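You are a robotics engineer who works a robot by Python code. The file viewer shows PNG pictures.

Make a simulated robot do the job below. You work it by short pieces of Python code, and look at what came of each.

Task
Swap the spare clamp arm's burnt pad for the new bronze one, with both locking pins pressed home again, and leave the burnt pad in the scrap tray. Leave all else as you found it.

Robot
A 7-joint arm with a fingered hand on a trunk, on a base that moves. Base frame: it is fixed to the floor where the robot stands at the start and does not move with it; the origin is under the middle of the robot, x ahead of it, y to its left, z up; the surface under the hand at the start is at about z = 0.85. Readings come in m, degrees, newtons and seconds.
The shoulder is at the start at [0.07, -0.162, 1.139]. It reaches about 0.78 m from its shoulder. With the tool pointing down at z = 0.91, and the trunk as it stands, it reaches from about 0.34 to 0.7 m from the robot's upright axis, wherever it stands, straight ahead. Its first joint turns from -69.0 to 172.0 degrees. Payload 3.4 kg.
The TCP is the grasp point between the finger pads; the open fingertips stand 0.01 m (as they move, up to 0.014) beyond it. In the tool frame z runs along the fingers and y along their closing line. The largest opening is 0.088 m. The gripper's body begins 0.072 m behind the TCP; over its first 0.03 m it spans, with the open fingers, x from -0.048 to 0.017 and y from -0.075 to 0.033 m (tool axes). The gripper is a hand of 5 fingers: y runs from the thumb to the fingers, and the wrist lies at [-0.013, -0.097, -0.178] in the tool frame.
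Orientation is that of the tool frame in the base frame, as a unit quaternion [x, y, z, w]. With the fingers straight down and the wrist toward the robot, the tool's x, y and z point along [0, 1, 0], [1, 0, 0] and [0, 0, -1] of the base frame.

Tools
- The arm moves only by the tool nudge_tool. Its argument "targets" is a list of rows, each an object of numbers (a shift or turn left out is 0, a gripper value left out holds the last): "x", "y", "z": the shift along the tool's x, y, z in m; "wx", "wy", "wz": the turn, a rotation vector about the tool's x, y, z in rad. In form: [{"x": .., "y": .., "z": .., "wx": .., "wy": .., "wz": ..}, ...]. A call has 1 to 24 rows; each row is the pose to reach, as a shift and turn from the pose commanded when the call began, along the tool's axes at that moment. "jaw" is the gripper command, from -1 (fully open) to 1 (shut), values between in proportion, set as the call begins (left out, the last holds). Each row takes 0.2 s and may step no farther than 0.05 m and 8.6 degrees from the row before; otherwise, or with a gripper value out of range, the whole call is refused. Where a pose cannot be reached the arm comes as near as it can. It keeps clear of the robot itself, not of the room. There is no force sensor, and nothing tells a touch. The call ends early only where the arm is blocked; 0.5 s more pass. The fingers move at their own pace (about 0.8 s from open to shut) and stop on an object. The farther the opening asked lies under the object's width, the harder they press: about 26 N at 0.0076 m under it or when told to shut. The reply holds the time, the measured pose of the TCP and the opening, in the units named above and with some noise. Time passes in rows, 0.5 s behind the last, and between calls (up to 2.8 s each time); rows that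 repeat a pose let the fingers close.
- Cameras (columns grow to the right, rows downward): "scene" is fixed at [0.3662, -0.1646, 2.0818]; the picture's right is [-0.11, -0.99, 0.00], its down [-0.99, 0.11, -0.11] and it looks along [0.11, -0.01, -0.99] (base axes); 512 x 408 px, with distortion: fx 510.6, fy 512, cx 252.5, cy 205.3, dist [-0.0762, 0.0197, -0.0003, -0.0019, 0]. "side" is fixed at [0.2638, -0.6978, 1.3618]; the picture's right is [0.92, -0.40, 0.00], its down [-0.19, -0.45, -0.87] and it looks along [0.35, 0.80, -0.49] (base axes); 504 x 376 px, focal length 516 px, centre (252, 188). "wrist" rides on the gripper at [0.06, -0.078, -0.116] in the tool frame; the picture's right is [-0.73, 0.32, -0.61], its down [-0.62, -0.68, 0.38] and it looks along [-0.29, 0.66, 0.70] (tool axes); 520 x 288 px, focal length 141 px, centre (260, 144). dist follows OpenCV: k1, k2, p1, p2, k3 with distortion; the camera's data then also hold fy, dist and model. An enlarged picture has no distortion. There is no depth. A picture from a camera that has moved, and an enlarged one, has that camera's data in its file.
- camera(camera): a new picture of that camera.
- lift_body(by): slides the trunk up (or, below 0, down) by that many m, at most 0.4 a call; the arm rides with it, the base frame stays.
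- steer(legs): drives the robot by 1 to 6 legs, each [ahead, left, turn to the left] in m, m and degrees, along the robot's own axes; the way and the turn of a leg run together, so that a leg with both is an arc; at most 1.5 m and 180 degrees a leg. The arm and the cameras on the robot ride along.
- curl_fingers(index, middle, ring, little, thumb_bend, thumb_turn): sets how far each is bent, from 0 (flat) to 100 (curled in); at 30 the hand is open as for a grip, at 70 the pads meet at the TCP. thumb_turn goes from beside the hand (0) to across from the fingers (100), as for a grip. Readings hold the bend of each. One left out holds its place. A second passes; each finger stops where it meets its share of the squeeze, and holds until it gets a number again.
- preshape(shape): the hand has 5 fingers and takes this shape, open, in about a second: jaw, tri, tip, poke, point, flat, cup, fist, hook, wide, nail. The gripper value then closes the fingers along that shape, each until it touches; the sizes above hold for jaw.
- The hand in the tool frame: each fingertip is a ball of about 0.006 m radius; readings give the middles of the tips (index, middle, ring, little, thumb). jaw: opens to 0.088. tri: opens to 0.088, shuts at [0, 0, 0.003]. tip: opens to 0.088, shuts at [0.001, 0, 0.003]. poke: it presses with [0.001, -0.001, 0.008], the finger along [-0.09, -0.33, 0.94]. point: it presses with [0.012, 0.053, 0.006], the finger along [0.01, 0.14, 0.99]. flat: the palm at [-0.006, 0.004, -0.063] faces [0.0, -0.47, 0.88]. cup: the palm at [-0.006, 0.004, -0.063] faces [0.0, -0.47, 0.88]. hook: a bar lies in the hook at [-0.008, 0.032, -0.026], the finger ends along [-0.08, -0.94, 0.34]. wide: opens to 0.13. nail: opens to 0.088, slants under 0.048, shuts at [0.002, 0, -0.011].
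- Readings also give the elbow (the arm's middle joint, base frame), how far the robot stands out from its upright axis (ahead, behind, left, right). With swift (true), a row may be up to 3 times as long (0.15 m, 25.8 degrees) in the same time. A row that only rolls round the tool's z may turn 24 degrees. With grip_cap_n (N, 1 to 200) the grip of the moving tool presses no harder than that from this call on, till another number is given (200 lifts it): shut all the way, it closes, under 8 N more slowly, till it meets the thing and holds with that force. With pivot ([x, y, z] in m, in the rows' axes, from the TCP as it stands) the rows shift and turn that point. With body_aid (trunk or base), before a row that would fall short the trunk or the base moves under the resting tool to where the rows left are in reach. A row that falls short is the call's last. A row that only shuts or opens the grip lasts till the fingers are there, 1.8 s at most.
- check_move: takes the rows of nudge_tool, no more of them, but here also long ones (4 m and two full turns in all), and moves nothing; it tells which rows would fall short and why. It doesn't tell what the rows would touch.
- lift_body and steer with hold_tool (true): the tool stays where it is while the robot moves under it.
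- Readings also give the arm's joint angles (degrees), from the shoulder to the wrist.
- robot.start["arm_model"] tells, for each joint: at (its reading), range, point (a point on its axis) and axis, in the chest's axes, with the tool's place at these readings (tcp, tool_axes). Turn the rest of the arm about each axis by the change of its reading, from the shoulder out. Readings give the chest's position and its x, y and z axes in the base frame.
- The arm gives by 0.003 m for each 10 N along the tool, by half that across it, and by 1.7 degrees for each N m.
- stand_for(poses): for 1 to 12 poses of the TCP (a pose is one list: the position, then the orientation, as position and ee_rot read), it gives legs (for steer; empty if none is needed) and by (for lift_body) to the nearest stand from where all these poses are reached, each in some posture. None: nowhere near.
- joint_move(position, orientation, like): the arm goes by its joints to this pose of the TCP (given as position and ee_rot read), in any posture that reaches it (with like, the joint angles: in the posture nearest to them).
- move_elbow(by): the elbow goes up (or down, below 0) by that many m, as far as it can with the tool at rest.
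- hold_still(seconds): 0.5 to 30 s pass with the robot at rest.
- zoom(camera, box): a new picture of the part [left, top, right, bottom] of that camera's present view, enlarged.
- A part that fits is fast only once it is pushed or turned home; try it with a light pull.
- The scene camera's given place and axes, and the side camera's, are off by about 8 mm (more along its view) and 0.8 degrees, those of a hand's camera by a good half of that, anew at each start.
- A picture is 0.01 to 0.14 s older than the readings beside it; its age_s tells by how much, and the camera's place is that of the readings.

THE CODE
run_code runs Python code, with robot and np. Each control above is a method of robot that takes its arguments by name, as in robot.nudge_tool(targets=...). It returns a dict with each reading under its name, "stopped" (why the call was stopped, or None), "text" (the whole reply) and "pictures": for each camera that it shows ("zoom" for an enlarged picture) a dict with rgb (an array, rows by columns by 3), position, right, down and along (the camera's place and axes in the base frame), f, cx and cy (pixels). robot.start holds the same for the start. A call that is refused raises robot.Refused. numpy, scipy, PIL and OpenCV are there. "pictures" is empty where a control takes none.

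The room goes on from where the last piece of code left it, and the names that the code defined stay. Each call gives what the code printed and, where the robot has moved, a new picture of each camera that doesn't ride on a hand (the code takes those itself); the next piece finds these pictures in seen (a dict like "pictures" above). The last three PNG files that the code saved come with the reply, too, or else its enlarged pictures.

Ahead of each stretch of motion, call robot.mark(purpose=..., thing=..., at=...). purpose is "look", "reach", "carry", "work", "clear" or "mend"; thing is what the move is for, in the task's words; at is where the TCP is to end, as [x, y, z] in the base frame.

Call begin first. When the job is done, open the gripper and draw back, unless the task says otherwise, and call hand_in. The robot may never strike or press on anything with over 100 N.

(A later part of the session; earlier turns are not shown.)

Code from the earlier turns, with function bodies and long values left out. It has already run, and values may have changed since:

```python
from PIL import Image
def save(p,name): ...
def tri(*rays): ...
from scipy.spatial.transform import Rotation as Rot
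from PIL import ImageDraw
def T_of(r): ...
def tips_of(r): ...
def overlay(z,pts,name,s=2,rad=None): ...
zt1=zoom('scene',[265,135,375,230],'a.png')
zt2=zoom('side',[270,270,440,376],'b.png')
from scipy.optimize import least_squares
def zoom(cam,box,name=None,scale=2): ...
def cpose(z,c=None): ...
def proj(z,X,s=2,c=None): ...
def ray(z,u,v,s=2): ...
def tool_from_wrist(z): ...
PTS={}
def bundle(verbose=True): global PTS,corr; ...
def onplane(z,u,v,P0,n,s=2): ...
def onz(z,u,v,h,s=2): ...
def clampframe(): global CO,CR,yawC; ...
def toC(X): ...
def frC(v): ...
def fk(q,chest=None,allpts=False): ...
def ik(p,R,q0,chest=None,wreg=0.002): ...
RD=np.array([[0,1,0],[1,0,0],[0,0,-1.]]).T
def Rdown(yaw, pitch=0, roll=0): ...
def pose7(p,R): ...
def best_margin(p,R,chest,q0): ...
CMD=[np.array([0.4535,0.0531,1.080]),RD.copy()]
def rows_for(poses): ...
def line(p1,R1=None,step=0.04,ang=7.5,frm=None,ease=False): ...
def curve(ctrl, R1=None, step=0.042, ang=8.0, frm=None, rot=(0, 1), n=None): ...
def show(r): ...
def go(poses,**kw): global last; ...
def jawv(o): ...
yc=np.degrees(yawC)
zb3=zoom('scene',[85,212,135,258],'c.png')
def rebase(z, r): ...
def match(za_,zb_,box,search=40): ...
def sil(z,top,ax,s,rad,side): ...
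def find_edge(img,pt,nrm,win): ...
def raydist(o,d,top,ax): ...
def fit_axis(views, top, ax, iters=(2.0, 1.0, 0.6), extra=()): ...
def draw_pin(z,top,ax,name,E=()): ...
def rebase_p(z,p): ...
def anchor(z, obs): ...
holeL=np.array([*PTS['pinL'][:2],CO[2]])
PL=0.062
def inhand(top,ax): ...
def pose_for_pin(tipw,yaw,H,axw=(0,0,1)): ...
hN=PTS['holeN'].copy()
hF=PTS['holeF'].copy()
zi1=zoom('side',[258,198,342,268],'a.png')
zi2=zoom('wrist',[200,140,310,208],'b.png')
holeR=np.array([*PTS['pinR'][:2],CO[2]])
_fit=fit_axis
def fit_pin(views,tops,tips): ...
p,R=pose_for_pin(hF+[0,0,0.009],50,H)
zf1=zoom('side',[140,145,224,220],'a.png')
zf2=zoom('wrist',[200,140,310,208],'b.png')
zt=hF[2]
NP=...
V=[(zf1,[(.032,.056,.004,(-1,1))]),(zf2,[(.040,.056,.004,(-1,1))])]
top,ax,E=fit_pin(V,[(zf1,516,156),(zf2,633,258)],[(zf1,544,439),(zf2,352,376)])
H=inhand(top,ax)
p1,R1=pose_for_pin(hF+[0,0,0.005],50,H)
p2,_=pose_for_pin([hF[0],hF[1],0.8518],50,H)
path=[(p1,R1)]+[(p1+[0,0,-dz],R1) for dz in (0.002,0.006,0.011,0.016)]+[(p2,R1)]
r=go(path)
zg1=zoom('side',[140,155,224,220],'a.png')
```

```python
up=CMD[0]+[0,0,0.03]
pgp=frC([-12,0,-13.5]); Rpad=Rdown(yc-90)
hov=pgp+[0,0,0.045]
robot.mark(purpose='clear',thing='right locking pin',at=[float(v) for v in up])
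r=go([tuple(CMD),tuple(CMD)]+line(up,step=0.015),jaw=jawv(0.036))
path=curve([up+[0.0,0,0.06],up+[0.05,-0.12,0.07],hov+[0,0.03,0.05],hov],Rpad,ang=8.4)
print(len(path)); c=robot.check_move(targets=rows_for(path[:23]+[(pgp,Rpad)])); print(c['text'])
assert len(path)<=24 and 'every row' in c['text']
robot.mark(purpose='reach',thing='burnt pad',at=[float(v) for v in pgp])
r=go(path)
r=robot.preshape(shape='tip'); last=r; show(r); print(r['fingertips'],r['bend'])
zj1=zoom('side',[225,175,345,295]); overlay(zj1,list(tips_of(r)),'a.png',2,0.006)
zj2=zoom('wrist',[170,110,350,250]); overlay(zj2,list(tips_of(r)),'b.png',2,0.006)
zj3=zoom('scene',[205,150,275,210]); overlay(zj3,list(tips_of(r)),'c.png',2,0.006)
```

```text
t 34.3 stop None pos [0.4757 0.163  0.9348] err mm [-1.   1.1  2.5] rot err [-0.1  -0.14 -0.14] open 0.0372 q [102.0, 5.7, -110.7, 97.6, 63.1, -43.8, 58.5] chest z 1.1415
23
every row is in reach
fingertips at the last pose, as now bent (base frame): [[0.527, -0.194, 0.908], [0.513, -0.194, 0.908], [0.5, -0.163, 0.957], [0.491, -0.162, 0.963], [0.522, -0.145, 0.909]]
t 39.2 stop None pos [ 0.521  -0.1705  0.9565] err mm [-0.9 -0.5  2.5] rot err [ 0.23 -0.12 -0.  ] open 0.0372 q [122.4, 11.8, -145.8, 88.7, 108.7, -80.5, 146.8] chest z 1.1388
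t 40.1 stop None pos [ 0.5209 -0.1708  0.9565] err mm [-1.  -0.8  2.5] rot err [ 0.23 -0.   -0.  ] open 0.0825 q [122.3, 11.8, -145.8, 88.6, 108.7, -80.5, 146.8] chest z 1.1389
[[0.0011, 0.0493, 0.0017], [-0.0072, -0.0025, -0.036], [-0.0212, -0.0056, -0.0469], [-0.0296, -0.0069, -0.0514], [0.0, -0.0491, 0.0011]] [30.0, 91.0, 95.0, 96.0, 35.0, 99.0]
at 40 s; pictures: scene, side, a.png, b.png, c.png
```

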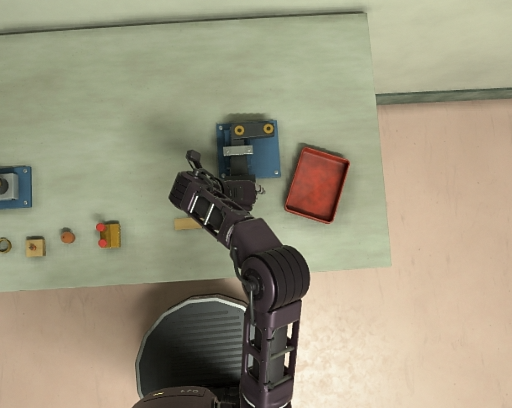

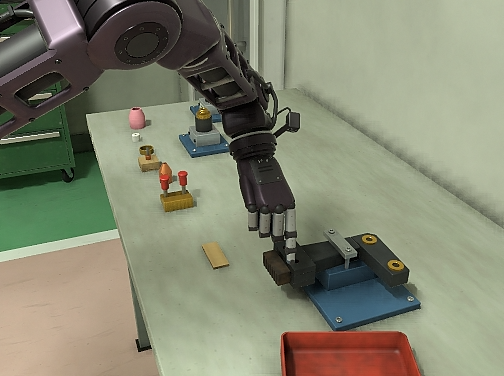

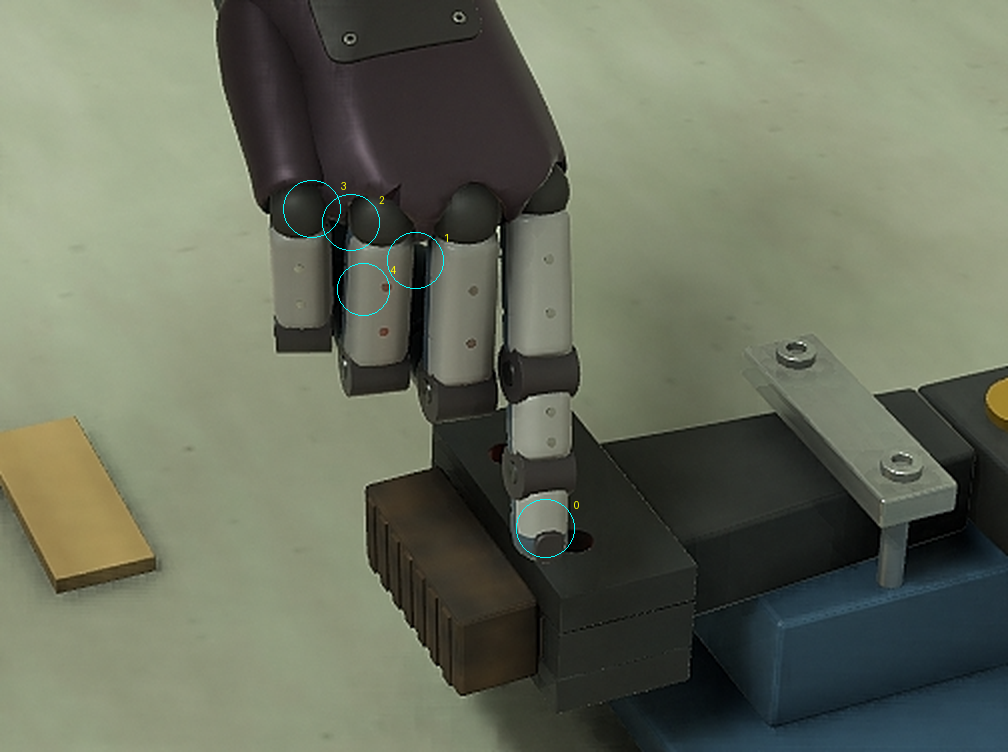

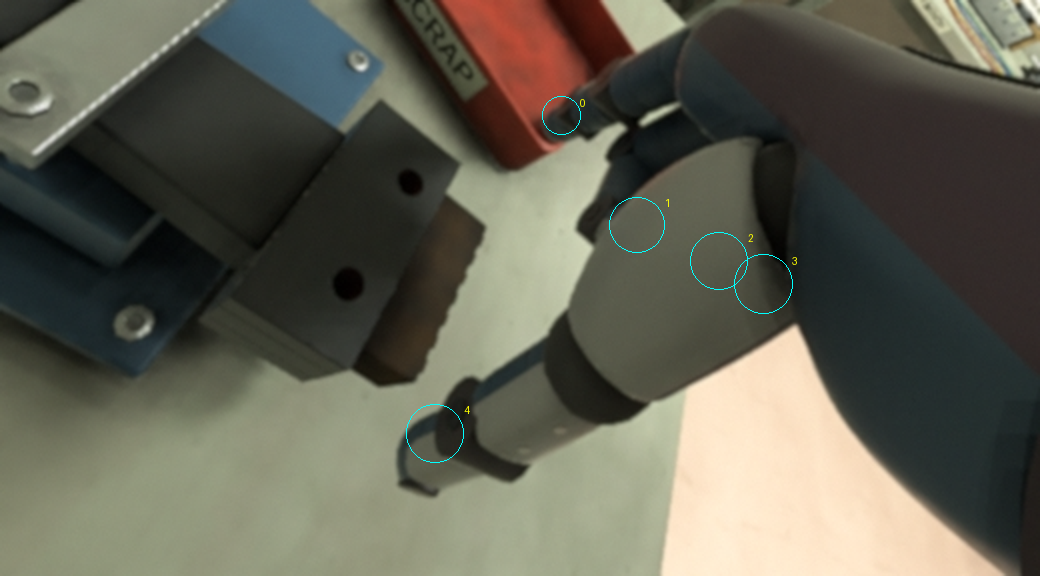

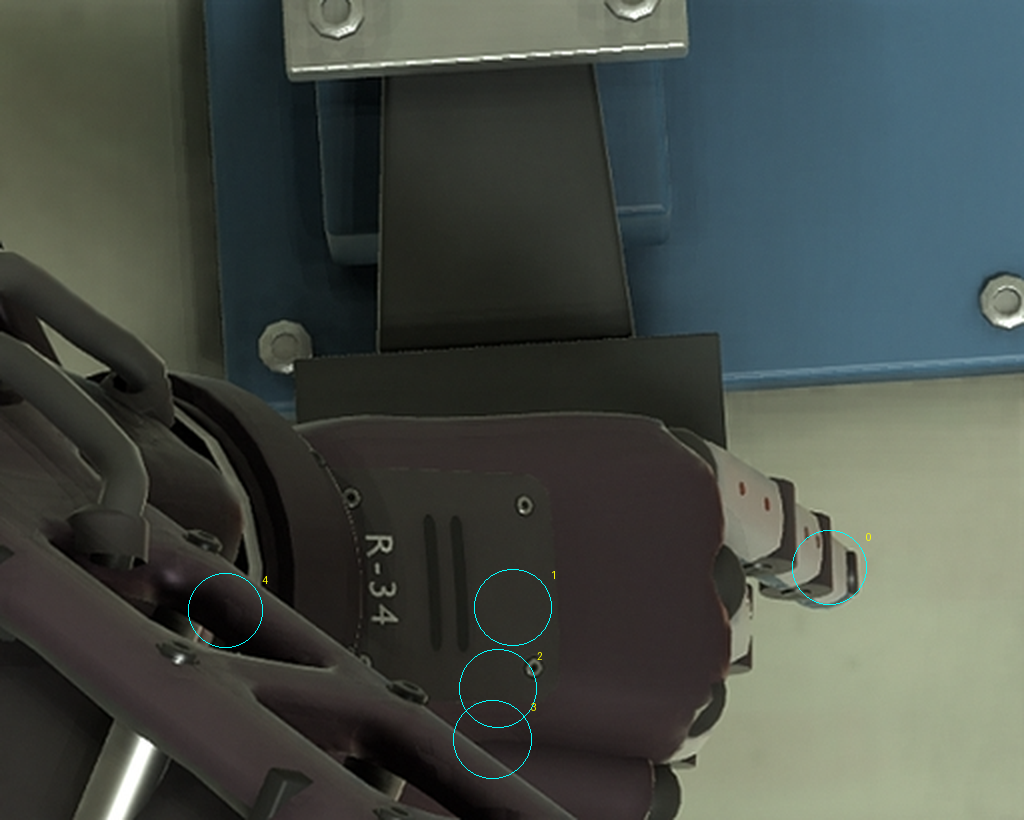

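```python
pgp=frC([-11.3,0.3,-14])
r=go(line(pgp,step=0.022,ease=True),jaw=jawv(0.078))
print(r['fingertips'],[toC(t).round(1) for t in tips_of(r)[[0,4]]])
zk1=zoom('side',[245,215,329,300]); overlay(zk1,list(tips_of(r)[[0,4]]),'a.png',2,0.006)
zk2=zoom('wrist',[190,110,330,230]); overlay(zk2,list(tips_of(r)[[0,4]]),'b.png',2,0.006)
```

```text
t 41.5 stop None pos [ 0.5215 -0.1693  0.9103] err mm [-1.1  0.4  1.8] rot err [ 0.23 -0.   -0.  ] open 0.078 q [116.4, 11.0, -146.7, 87.6, 105.6, -77.3, 150.2] chest z 1.1389
[[-0.0006, 0.0453, 0.0023], [-0.0084, -0.003, -0.0405], [-0.0212, -0.0056, -0.0469], [-0.0296, -0.0069, -0.0514], [0.0005, -0.0462, 0.003]] [array([-13.1, -44.6, -14.6]), array([-11.9,  46.9, -15. ])]
at 41 s; pictures: scene, side, a.png, b.png
```

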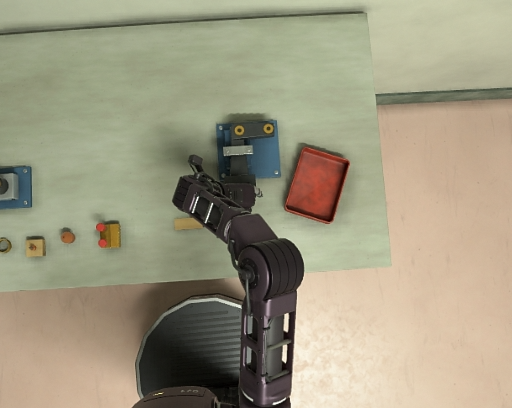

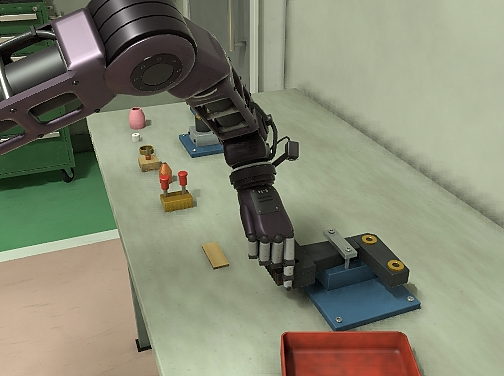

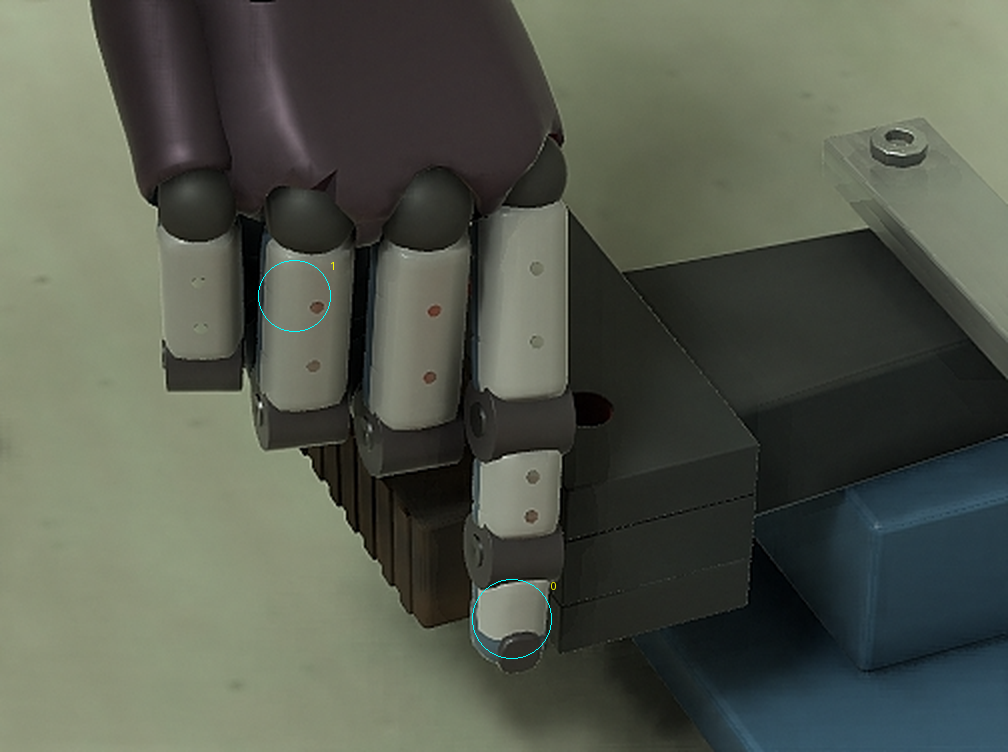

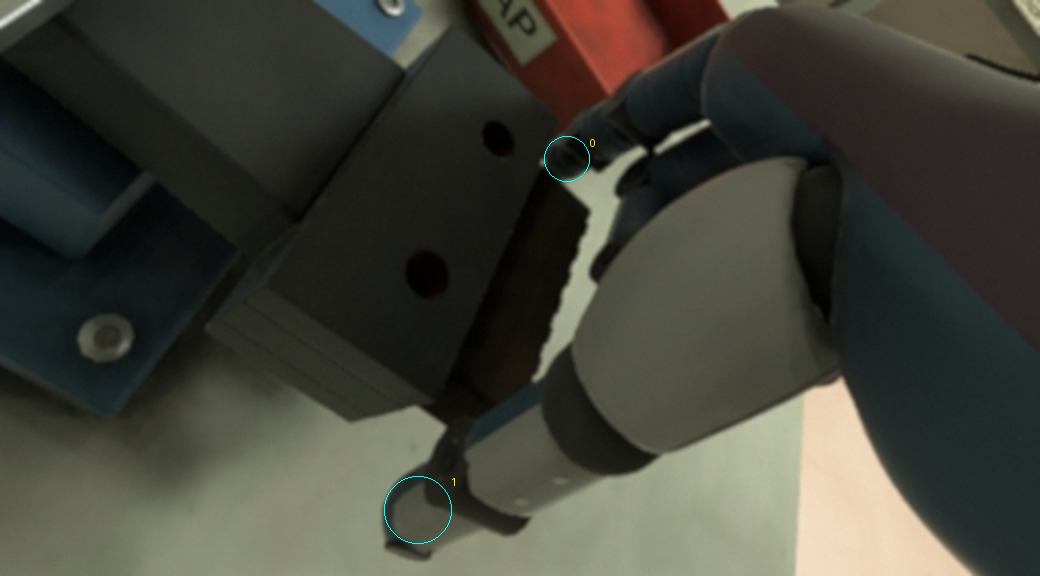

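```python
ex=CR[:,0]
pull=[(CMD[0]-ex*d,CMD[1]) for d in (0.003,0.007,0.012,0.018,0.025,0.032,0.038)]
c=robot.check_move(targets=rows_for(pull)); print(c['text']); assert 'every row' in c['text']
r=go([tuple(CMD)],jaw=1,grip_cap_n=200); print(r['fingertips'],[toC(t).round(1) for t in tips_of(r)[[0,4]]])
gp=CMD[0].copy()
zl0=zoom('wrist',[190,110,330,230],'c.png')
assert 0.046<r['opening']<0.058
robot.mark(purpose='work',thing='burnt pad',at=[float(v) for v in pull[-1][0]])
r=go(pull); print(r['fingertips'],[toC(t).round(1) for t in tips_of(r)[[0,4]]])
zl1=zoom('side',[225,220,320,305],'a.png')
zl2=zoom('wrist',[190,110,330,230],'b.png')
```

```text
every row is in reach
fingertips at the last pose, as now bent (base frame): [[0.482, -0.214, 0.907], [0.476, -0.165, 0.95], [0.463, -0.162, 0.956], [0.454, -0.161, 0.962], [0.485, -0.123, 0.907]]
t 43.4 stop None pos [ 0.5211 -0.1693  0.9105] err mm [-1.5  0.4  2. ] rot err [ 0.46 -0.01 -0.46] open 0.0442 q [116.3, 10.9, -146.6, 87.3, 105.9, -77.5, 150.4] chest z 1.1384
[[0.0011, 0.031, 0.0025], [-0.0063, -0.0026, -0.045], [-0.0211, -0.0059, -0.0506], [-0.0297, -0.0054, -0.0558], [-0.0022, -0.0311, 0.0032]] [array([-12.1, -30.4, -14.7]), array([-14.7,  31.8, -14.9])]
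Traceback (most recent call last):
  File "code37", line 8, in <module>
    assert 0.046<r['opening']<0.058
           ^^^^^^^^^^^^^^^^^^^^^^^^
AssertionError
at 43 s; pictures: scene, side, c.png
```

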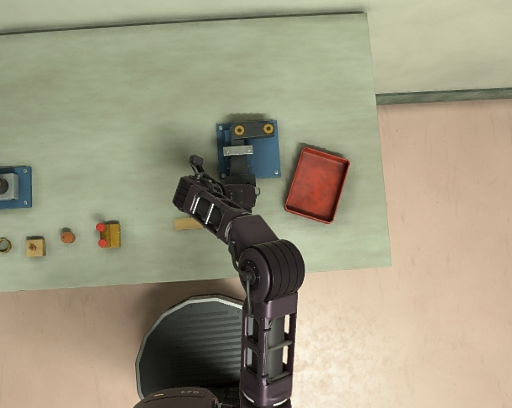

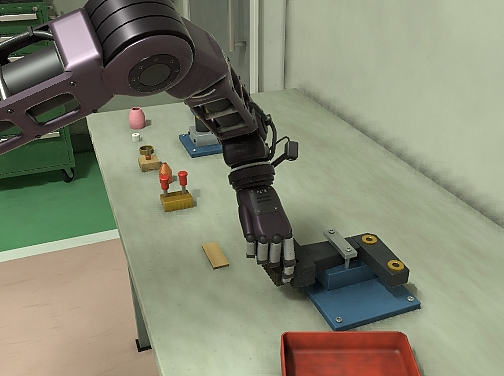

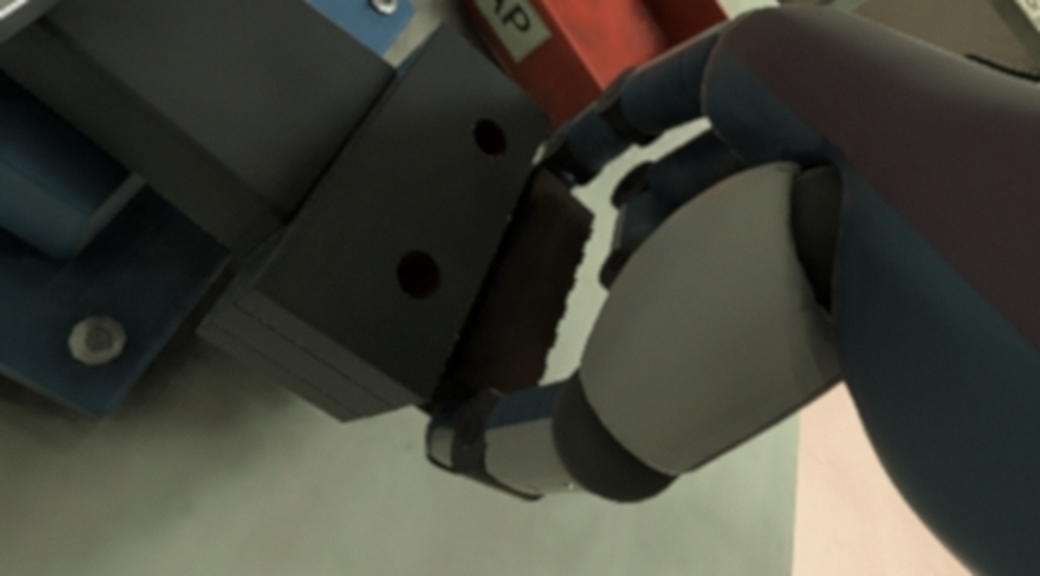

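```python
robot.mark(purpose='work',thing='burnt pad',at=[float(v) for v in pull[-1][0]])
r=go(pull); print(r['fingertips'],[toC(t).round(1) for t in tips_of(r)[[0,4]]])
zl1=zoom('side',[225,220,320,305],'a.png')
zl2=zoom('wrist',[190,110,330,230],'b.png')
```

```text
t 46.0 stop None pos [ 0.4838 -0.1692  0.909 ] err mm [-0.9 -0.7  0.5] rot err [ 0.34 -0.01 -0.  ] open 0.0421 q [119.7, 12.7, -146.7, 98.8, 104.1, -76.0, 157.8] chest z 1.1366
[[0.0011, 0.031, 0.0025], [-0.007, -0.0018, -0.0489], [-0.0211, -0.0042, -0.0551], [-0.0303, -0.0039, -0.0598], [0.0041, -0.0312, 0.0032]] [array([-49.1, -31.4, -16.1]), array([-46. ,  30.8, -16.5])]
at 46 s; pictures: scene, side, a.png, b.png
```

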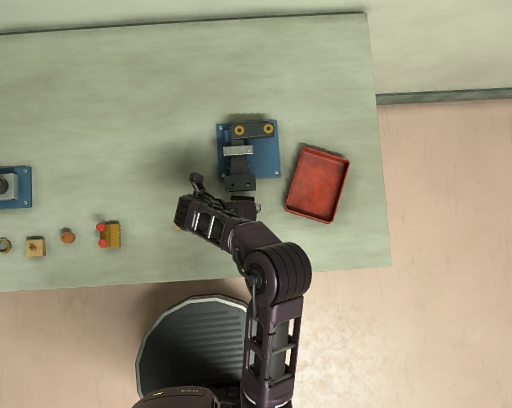

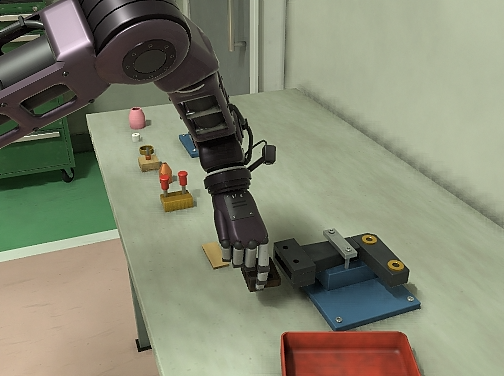

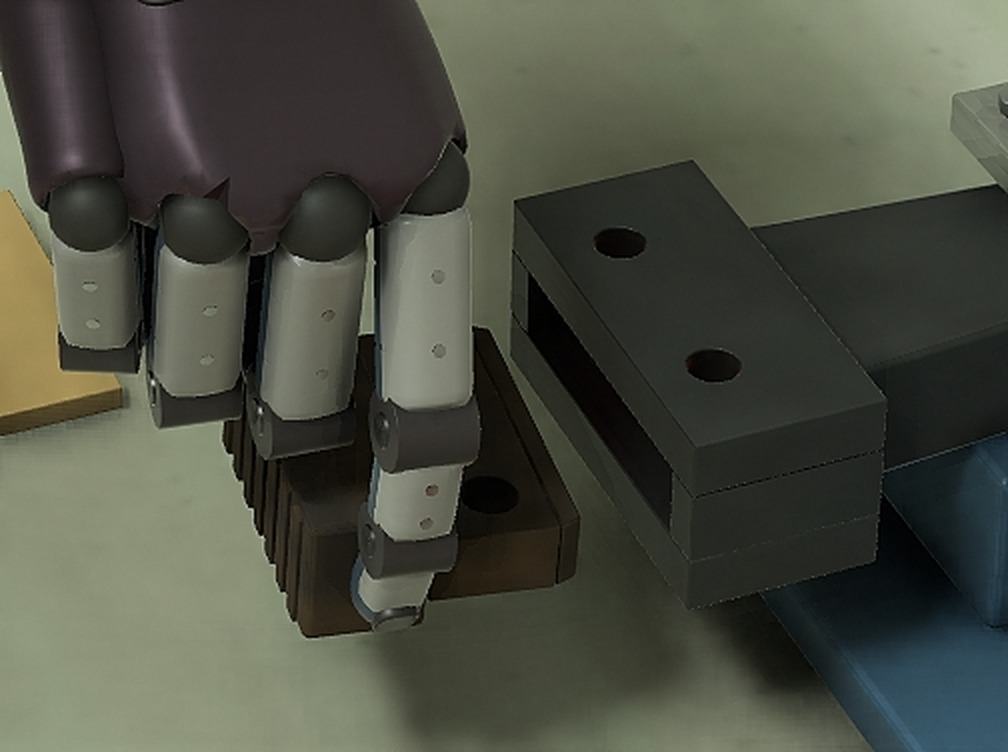

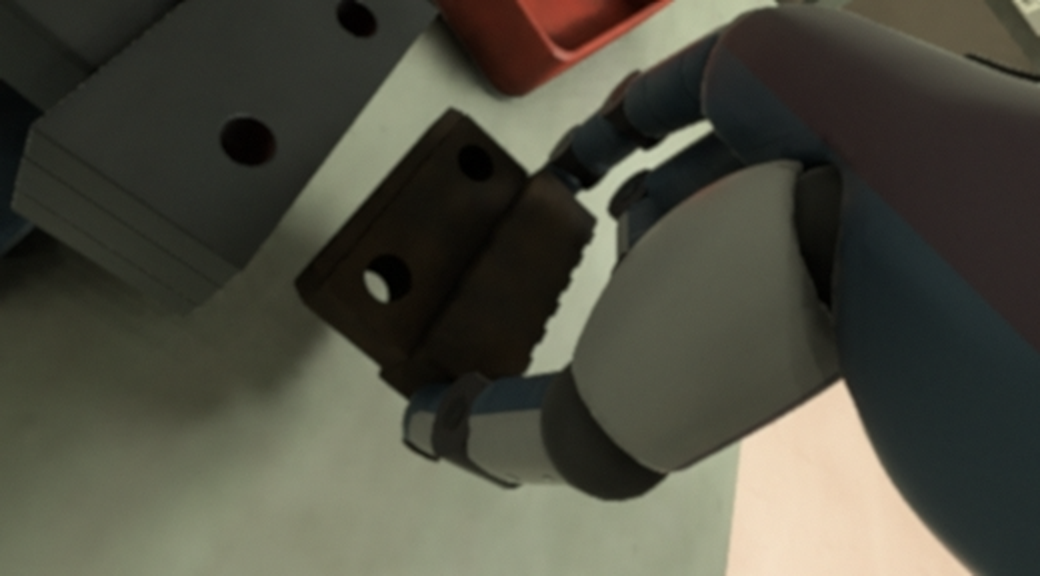

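```python
PK={'hR':(12.8,-18,6),'hL':(12.8,18,6),'tRt':(21.5,-27.5,6),'tRb':(21.5,-27.5,-6),'tLt':(21.5,27.5,6),'tLb':(21.5,27.5,-6),
'fRt':(-18.7,-27.4,9.8),'fRb':(-18.7,-27.4,-9.8),'fLt':(-18.7,27.4,9.8),'fLb':(-18.7,27.4,-9.8),'bRt':(0,-27.4,9.8),'bLt':(0,27.4,9.8),'bRb':(0,-27.4,-9.8),'bLb':(0,27.4,-9.8),'eRt':(25.3,-25.8,4.5),'eLt':(25.3,25.8,4.5),'eRb':(25.3,-25.8,-4.5),'eLb':(25.3,25.8,-4.5)}
PE=[('tRt','tLt'),('tRt','tRb'),('tLt','tLb'),('fRt','fLt'),('fRt','fRb'),('fLt','fLb'),('fRb','fLb'),('fRt','bRt'),('fLt','bLt'),('bRt','bLt'),('fRb','bRb'),('bRt','bRb'),('fLb','bLb'),('bLt','bLb'),('eRt','eLt'),('eRt','tRt'),('eLt','tLt'),('eRb','tRb'),('eRb','eRt')]
def fit_pad(obs,p0,R0):
    def res(x):
        R=Rot.from_rotvec(x[3:]).as_matrix()@R0; r=[]
        for k,z,u,v in obs:
            X=x[:3]+R@np.array(PK[k])/1000; dep=(X-z['position'])@z['along']
            r+=list((proj(z,X)-[u,v])*dep/(2*z['f'])*1000/(0.4 if k[0]!='h' else 0.2))
        return np.r_[r,x[3:]/0.3]
    s=least_squares(res,np.r_[p0,0,0,0],x_scale=[.001]*3+[.02]*3,loss='soft_l1')
    p=s.x[:3]; R=Rot.from_rotvec(s.x[3:]).as_matrix()@R0
    print('pad',p,'yaw,pitch(down+),roll',Rot.from_matrix(R).as_euler('ZYX',degrees=True).round(2),'res',s.fun[:-3].round(1))
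    return p,R
def draw_pad(z,p,R,name):
    im=Image.fromarray(z['rgb']); a=np.asarray(im).astype(float); im=Image.fromarray((255*(a/255)**0.7).astype(np.uint8)); im=im.resize((im.width*2,im.height*2),Image.LANCZOS); d=ImageDraw.Draw(im)
    W=lambda v: tuple(proj(z,p+R@np.array(v)/1000))
    for a,b in PE: d.line([W(PK[a]),W(PK[b])],fill=(0,255,255))
    for sy in (-1,1):
        d.line([W((12.8+4.85*np.cos(t),sy*18+4.85*np.sin(t),6)) for t in np.linspace(0,6.29,30)],fill=(0,255,255))
        for sz in (-1,1): d.line([W((0,sy*27.5,sz*6)),W((21.5,sy*27.5,sz*6))],fill=(0,255,255))
    im.save(name)
anchor(zl2,[(holeL,248,140),(holeR,356,18),(PTS['hNL'],243,268),(PTS['hFL'],33,123)])
pp,pR_=fit_pad([('hR',zl1,490,494),('tRt',zl1,559,527),('tRb',zl1,556,584),('fRt',zl1,303,534),('fRb',zl1,303,637),('tLt',zl1,476,326),('hR',zl2,475,161),('hL',zl2,387,279),('fRt',zl2,596,221)],frC([-40,0,-16.5]),CR)
draw_pad(zl1,pp,pR_,'a.png'); draw_pad(zl2,pp,pR_,'b.png')
print(toC(pp))
for uv in [(528,277),(528,335),(672,470),(669,530)]: print('slot',toC(onplane(zl1,*uv,CO,CR[:,0])))
for uv in [(140,600),(700,600),(400,604)]: print('tray floor',onz(zt2,*uv,0.853),onz(zt2,*uv,0.856))
for uv in [(372,105),(770,225),(605,765),(205,640)]: print('tray',onz(zt1,*uv,0.884))
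print(onz(zt2,400,750,0.853))
```

```text
anchor [-0.8535 -0.4158 -2.0769] [ 0.1  0.1 -0.4  0.2 -0.1 -0.6  0.3  0.4 -0.6 -0.3 -1.4]
pad [ 0.4949 -0.1702  0.904 ] yaw,pitch(down+),roll [-8.98  2.52 -1.55] res [-1.2  0.  -0.1 -1.4 -0.7  0.6  2.4  0.   0.8 -0.2 -5.   0.1  0.   0.2
 -0.3 -3.6 -0.4  0. ]
[-38.9987  -1.0246 -18.5047]
slot [  0.      29.2077 -11.537 ]
slot [  0.      28.5964 -23.1457]
slot [ -0.     -27.7746 -10.4766]
slot [ -0.     -27.6781 -22.5375]
tray floor [ 0.4988 -0.277   0.853 ] [ 0.4974 -0.2795  0.856 ]
tray floor [ 0.6124 -0.3251  0.853 ] [ 0.6103 -0.3273  0.856 ]
tray floor [ 0.551  -0.3003  0.853 ] [ 0.5492 -0.3027  0.856 ]
tray [ 0.6277 -0.331   0.884 ]
tray [ 0.5838 -0.4375  0.884 ]
tray [ 0.439  -0.3751  0.884 ]
tray [ 0.4834 -0.2696  0.884 ]
[ 0.53  -0.335  0.853]
at 46 s; pictures: a.png, b.png
```

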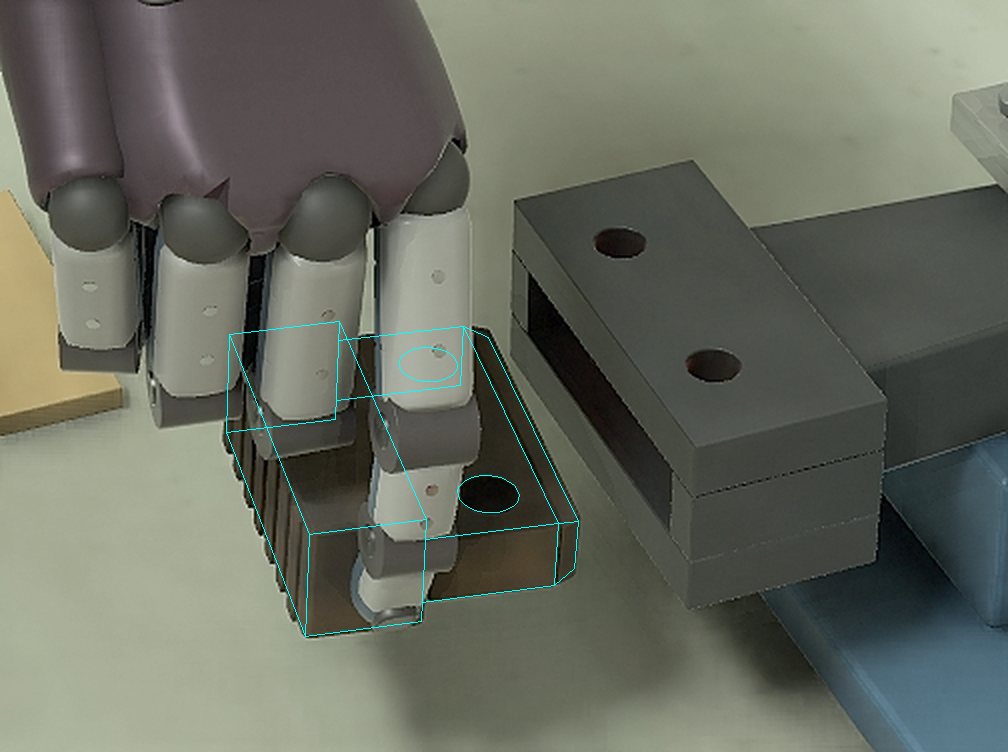

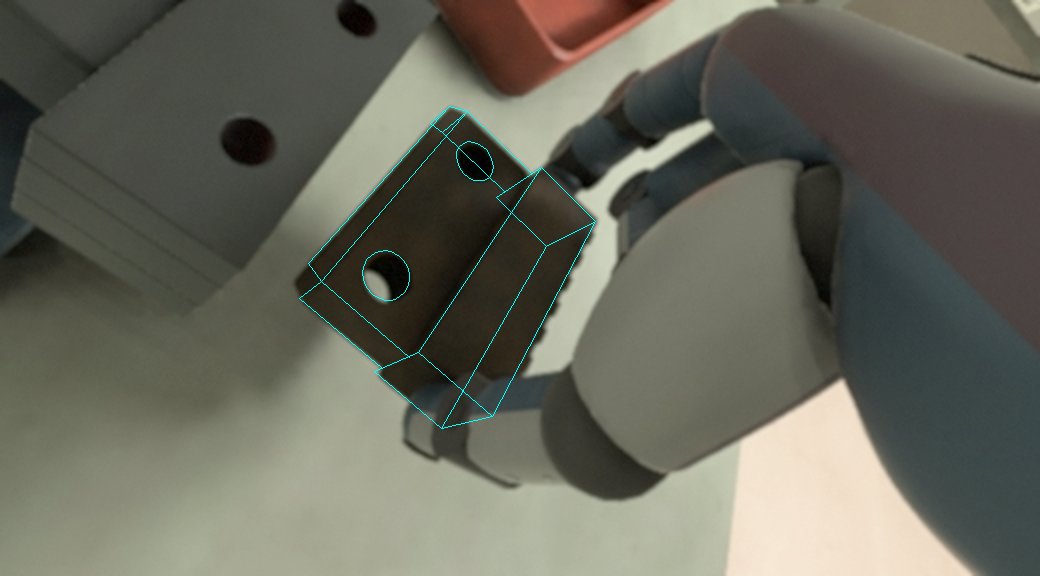

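```python
Hp=(CMD[1].T@(pp-CMD[0]),CMD[1].T@pR_)
def pose_for_pad(pw,Rw,Hp):
    R=Rw@Hp[1].T; return np.array(pw)-R@Hp[0],R
Rb=Rot.from_euler('z',67,degrees=True).as_matrix()
p,R=pose_for_pad([0.5244,-0.3323,0.8635],Rb,Hp); print(p,Rot.from_matrix(R@RD.T).as_euler('ZYX',degrees=True))
path=curve([CMD[0]+[-0.01,-0.04,0.035],p+[-0.01,0.03,0.085],p+[0,0,0.075],p+[0,0,0.012]],R,rot=(0.1,0.85),step=0.03)+[(p+[0,0,0.005],R),(p,R)]
print(len(path)); 
for q,Rq in path: print(q.round(3),end=' ')
c=robot.check_move(targets=rows_for(path)); print(c['text']); assert 'every row' in c['text']
robot.mark(purpose='carry',thing='burnt pad',at=[float(v) for v in p])
r=go(path); print(r['fingertips'])
zm1=zoom('side',[270,290,390,376],'a.png')
zm2=zoom('wrist',[190,110,330,230],'b.png')
```

```text
[ 0.5204 -0.3421  0.8675] [-15.8592   1.2226   2.6941]
19
[ 0.484 -0.173  0.912] [ 0.483 -0.18   0.917] [ 0.483 -0.19   0.922] [ 0.484 -0.202  0.927] [ 0.486 -0.216  0.932] [ 0.489 -0.231  0.936] [ 0.492 -0.247  0.938] [ 0.497 -0.264  0.94 ] [ 0.501 -0.28   0.941] [ 0.506 -0.297  0.939] [ 0.511 -0.312  0.935] [ 0.515 -0.325  0.928] [ 0.518 -0.335  0.917] [ 0.519 -0.339  0.905] [ 0.52  -0.341  0.894] [ 0.52  -0.342  0.886] [ 0.52  -0.342  0.88 ] [ 0.52  -0.342  0.873] [ 0.52  -0.342  0.868] every row is in reach
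fingertips at the last pose, as now bent (base frame): [[0.549, -0.349, 0.865], [0.516, -0.351, 0.918], [0.51, -0.364, 0.923], [0.507, -0.374, 0.927], [0.49, -0.33, 0.867]]
t 50.8 stop None pos [ 0.5191 -0.3423  0.8688] err mm [-1.3 -0.2  1.3] rot err [-0.02 -0.1  -0.31] open 0.0417 q [99.2, 68.8, -120.7, 102.2, 53.3, -46.5, 69.8] chest z 1.1416
[[0.0011, 0.031, 0.0025], [-0.007, -0.0018, -0.0489], [-0.0211, -0.0042, -0.0551], [-0.0303, -0.0039, -0.0598], [0.0014, -0.0297, 0.003]]
at 51 s; pictures: scene, side, a.png, b.png
```

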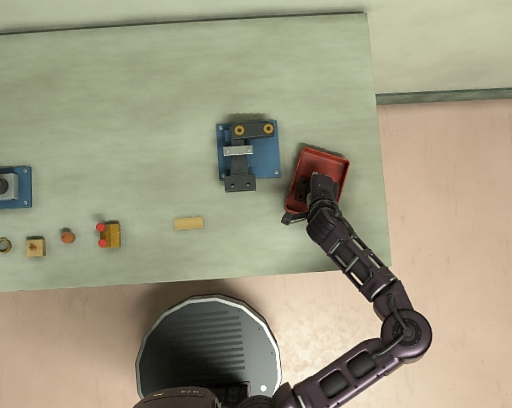

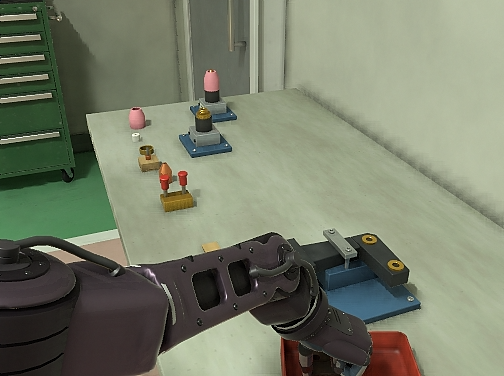

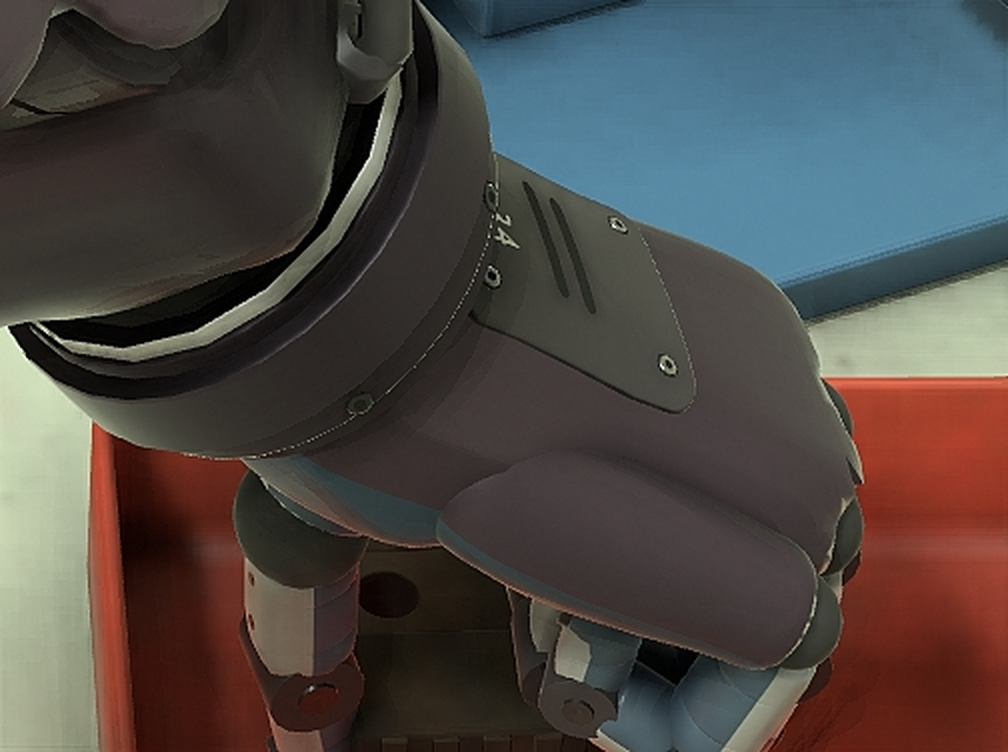

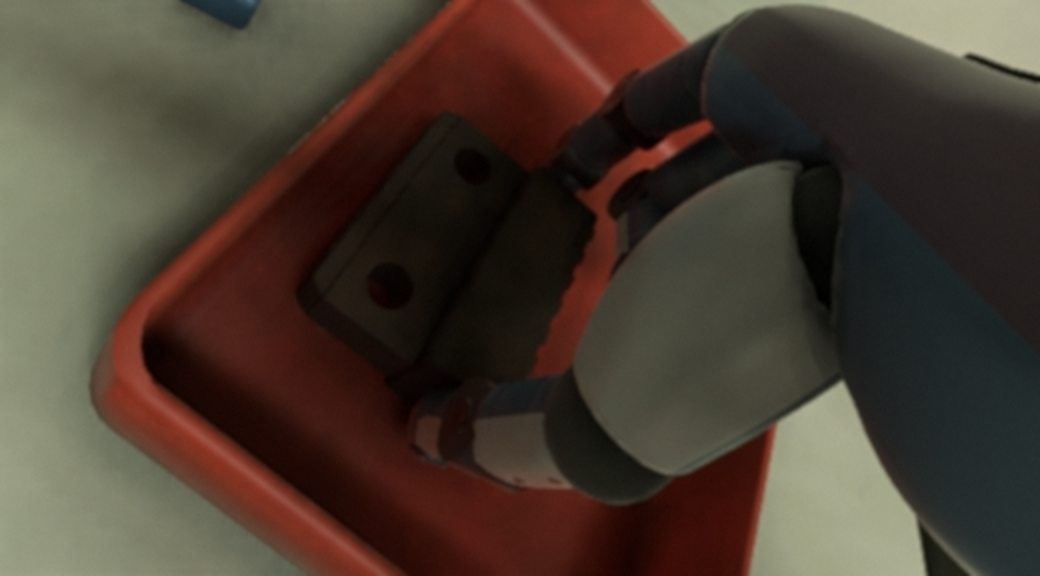

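```python
zn1=zoom('scene',[83,212,133,258],'a.png')
zn2=zoom('side',[150,162,204,214],'b.png')
print(proj(zn1,hN),proj(zn1,hF),proj(zn2,hN),proj(zn2,hF))
```

```text
[468.7907 561.2911] [463.449  291.9469] [343.696  495.0315] [605.7734 449.141 ]
at 51 s; pictures: a.png, b.png
```

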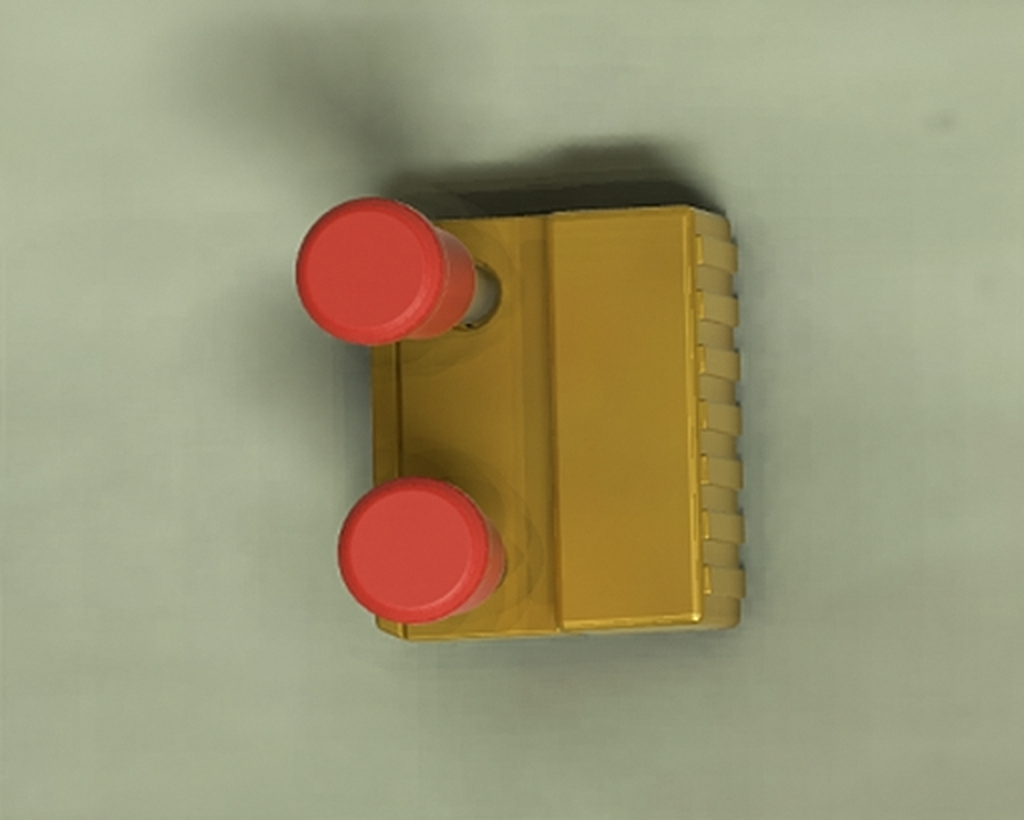

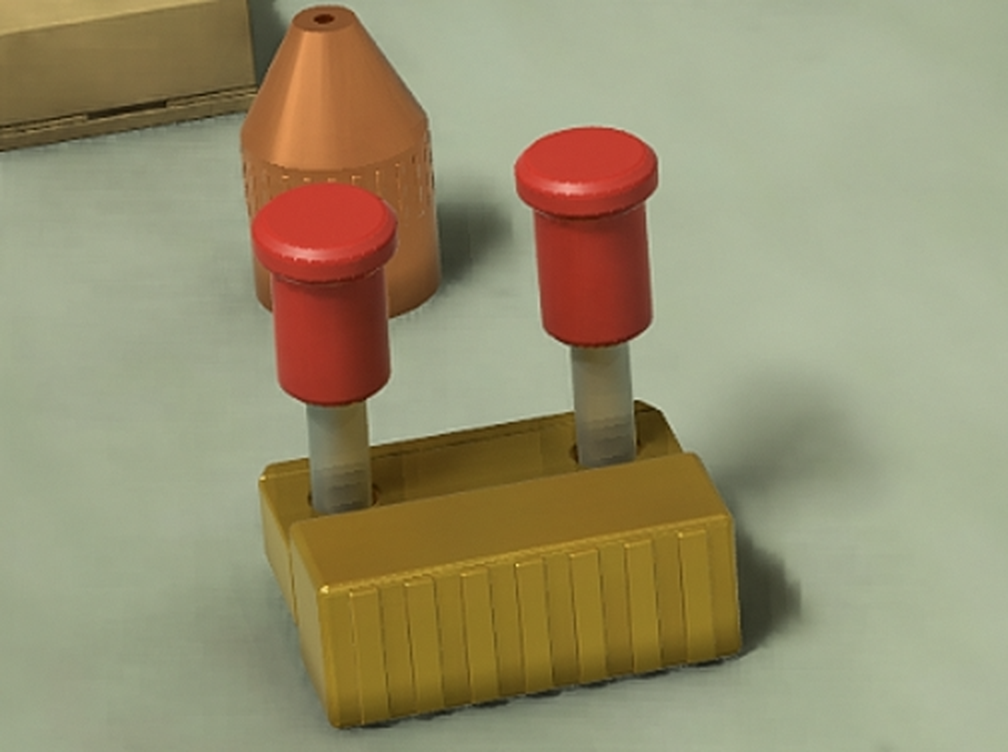

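```python
tN,e=tri(ray(zn1,411,550),ray(zn2,324,213)); tF,e2=tri(ray(zn1,369,271),ray(zn2,586,156)); print(tN,e,tF,e2)
def parked(top,hole,zf=0.851):
    b=np.array([hole[0],hole[1],hole[2]-0.006]); a=top-b; a/=np.linalg.norm(a); return top,a
print([np.degrees(parked(*x)[1][:2]) for x in ((tN,hN),(tF,hF))])
a0=np.array([-0.03,0.05,-1]); a0/=np.linalg.norm(a0)
H0=(np.array([-0.0015,-0.0005,0.003])-a0*0.048,a0)
top,ax=parked(tF,hF); axg=(ax+np.array([0,0,1.]))/2
pg,Rg=pose_for_pin(top-axg/np.linalg.norm(axg)*PL,50,H0,axg); print(pg)
up=CMD[0]+[0,0,0.065]
robot.mark(purpose='clear',thing='burnt pad',at=[float(v) for v in up])
r=go([tuple(CMD),tuple(CMD)]+line(up,step=0.03,ease=True),jaw=jawv(0.074))
robot.mark(purpose='reach',thing='right locking pin',at=[float(v) for v in pg])
r=robot.preshape(shape='tri'); last=r; show(r)
hov=pg+[0,0,0.028]
path=curve([up+[0,0.03,0.08],up+[-0.02,0.2,0.07],hov+[0.01,-0.05,0.08],hov+[0,0,0.05],hov],Rg,step=0.047)
print(len(path),[q.round(3) for q,_ in path]); c=robot.check_move(targets=rows_for(path+[(pg,Rg)])); print(c['text']); assert 'every row' in c['text']
r=go(path,jaw=jawv(0.036))
zo1=zoom('side',[140,145,224,220]); overlay(zo1,list(tips_of(r)[[0,1,4]])+[tF],'a.png',2,0.006)
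zo2=zoom('wrist',[200,140,310,208]); overlay(zo2,list(tips_of(r)[[0,1,4]])+[tF],'b.png',2,0.006)
zo3=zoom('scene',[280,160,340,215],'c.png')
```

```text
[0.4431 0.1555 0.9121] [0.00018952215358570347, 0.00018952215358561966] [0.4794 0.1587 0.9117] [0.00018621364833957372, 0.00018621364833971594]
[array([-0.4273, -5.5627]), array([ 0.0074, -0.2194])]
[0.4784 0.16   0.9006]
t 53.1 stop None pos [ 0.5192 -0.3426  0.9333] err mm [-1.2 -0.5  0.8] rot err [-0.02 -0.1  -0.31] open 0.072 q [106.6, 71.3, -116.5, 104.9, 62.2, -55.2, 61.6] chest z 1.1415
t 54.0 stop None pos [ 0.5191 -0.3425  0.9334] err mm [-1.3 -0.4  0.9] rot err [-0.02 -0.1  -0.31] open 0.08 q [106.6, 71.3, -116.4, 105.0, 62.2, -55.2, 61.6] chest z 1.1415
16 [array([ 0.52 , -0.334,  0.947]), array([ 0.519, -0.317,  0.962]), array([ 0.517, -0.291,  0.975]), array([ 0.514, -0.257,  0.985]), array([ 0.511, -0.219,  0.992]), array([ 0.507, -0.177,  0.996]), array([ 0.504, -0.132,  0.998]), array([ 0.5  , -0.087,  0.999]), array([ 0.496, -0.042,  0.998]), array([0.493, 0.003, 0.995]), array([0.49 , 0.045, 0.991]), array([0.486, 0.083, 0.985]), array([0.483, 0.117, 0.976]), array([0.481, 0.143, 0.963]), array([0.479, 0.157, 0.944]), array([0.478, 0.16 , 0.929])]
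every row is in reach
fingertips at the last pose, as now bent (base frame): [[0.502, 0.2, 0.902], [0.514, 0.192, 0.902], [0.488, 0.141, 0.949], [0.494, 0.134, 0.955], [0.446, 0.122, 0.899]]
t 58.0 stop None pos [0.4767 0.1609 0.9316] err mm [-1.7  0.9  3. ] rot err [-0.05  0.29  0.13] open 0.0349 q [100.7, 6.9, -109.2, 97.7, 62.8, -44.2, 57.2] chest z 1.1365
at 58 s; pictures: scene, side, a.png, b.png, c.png
```

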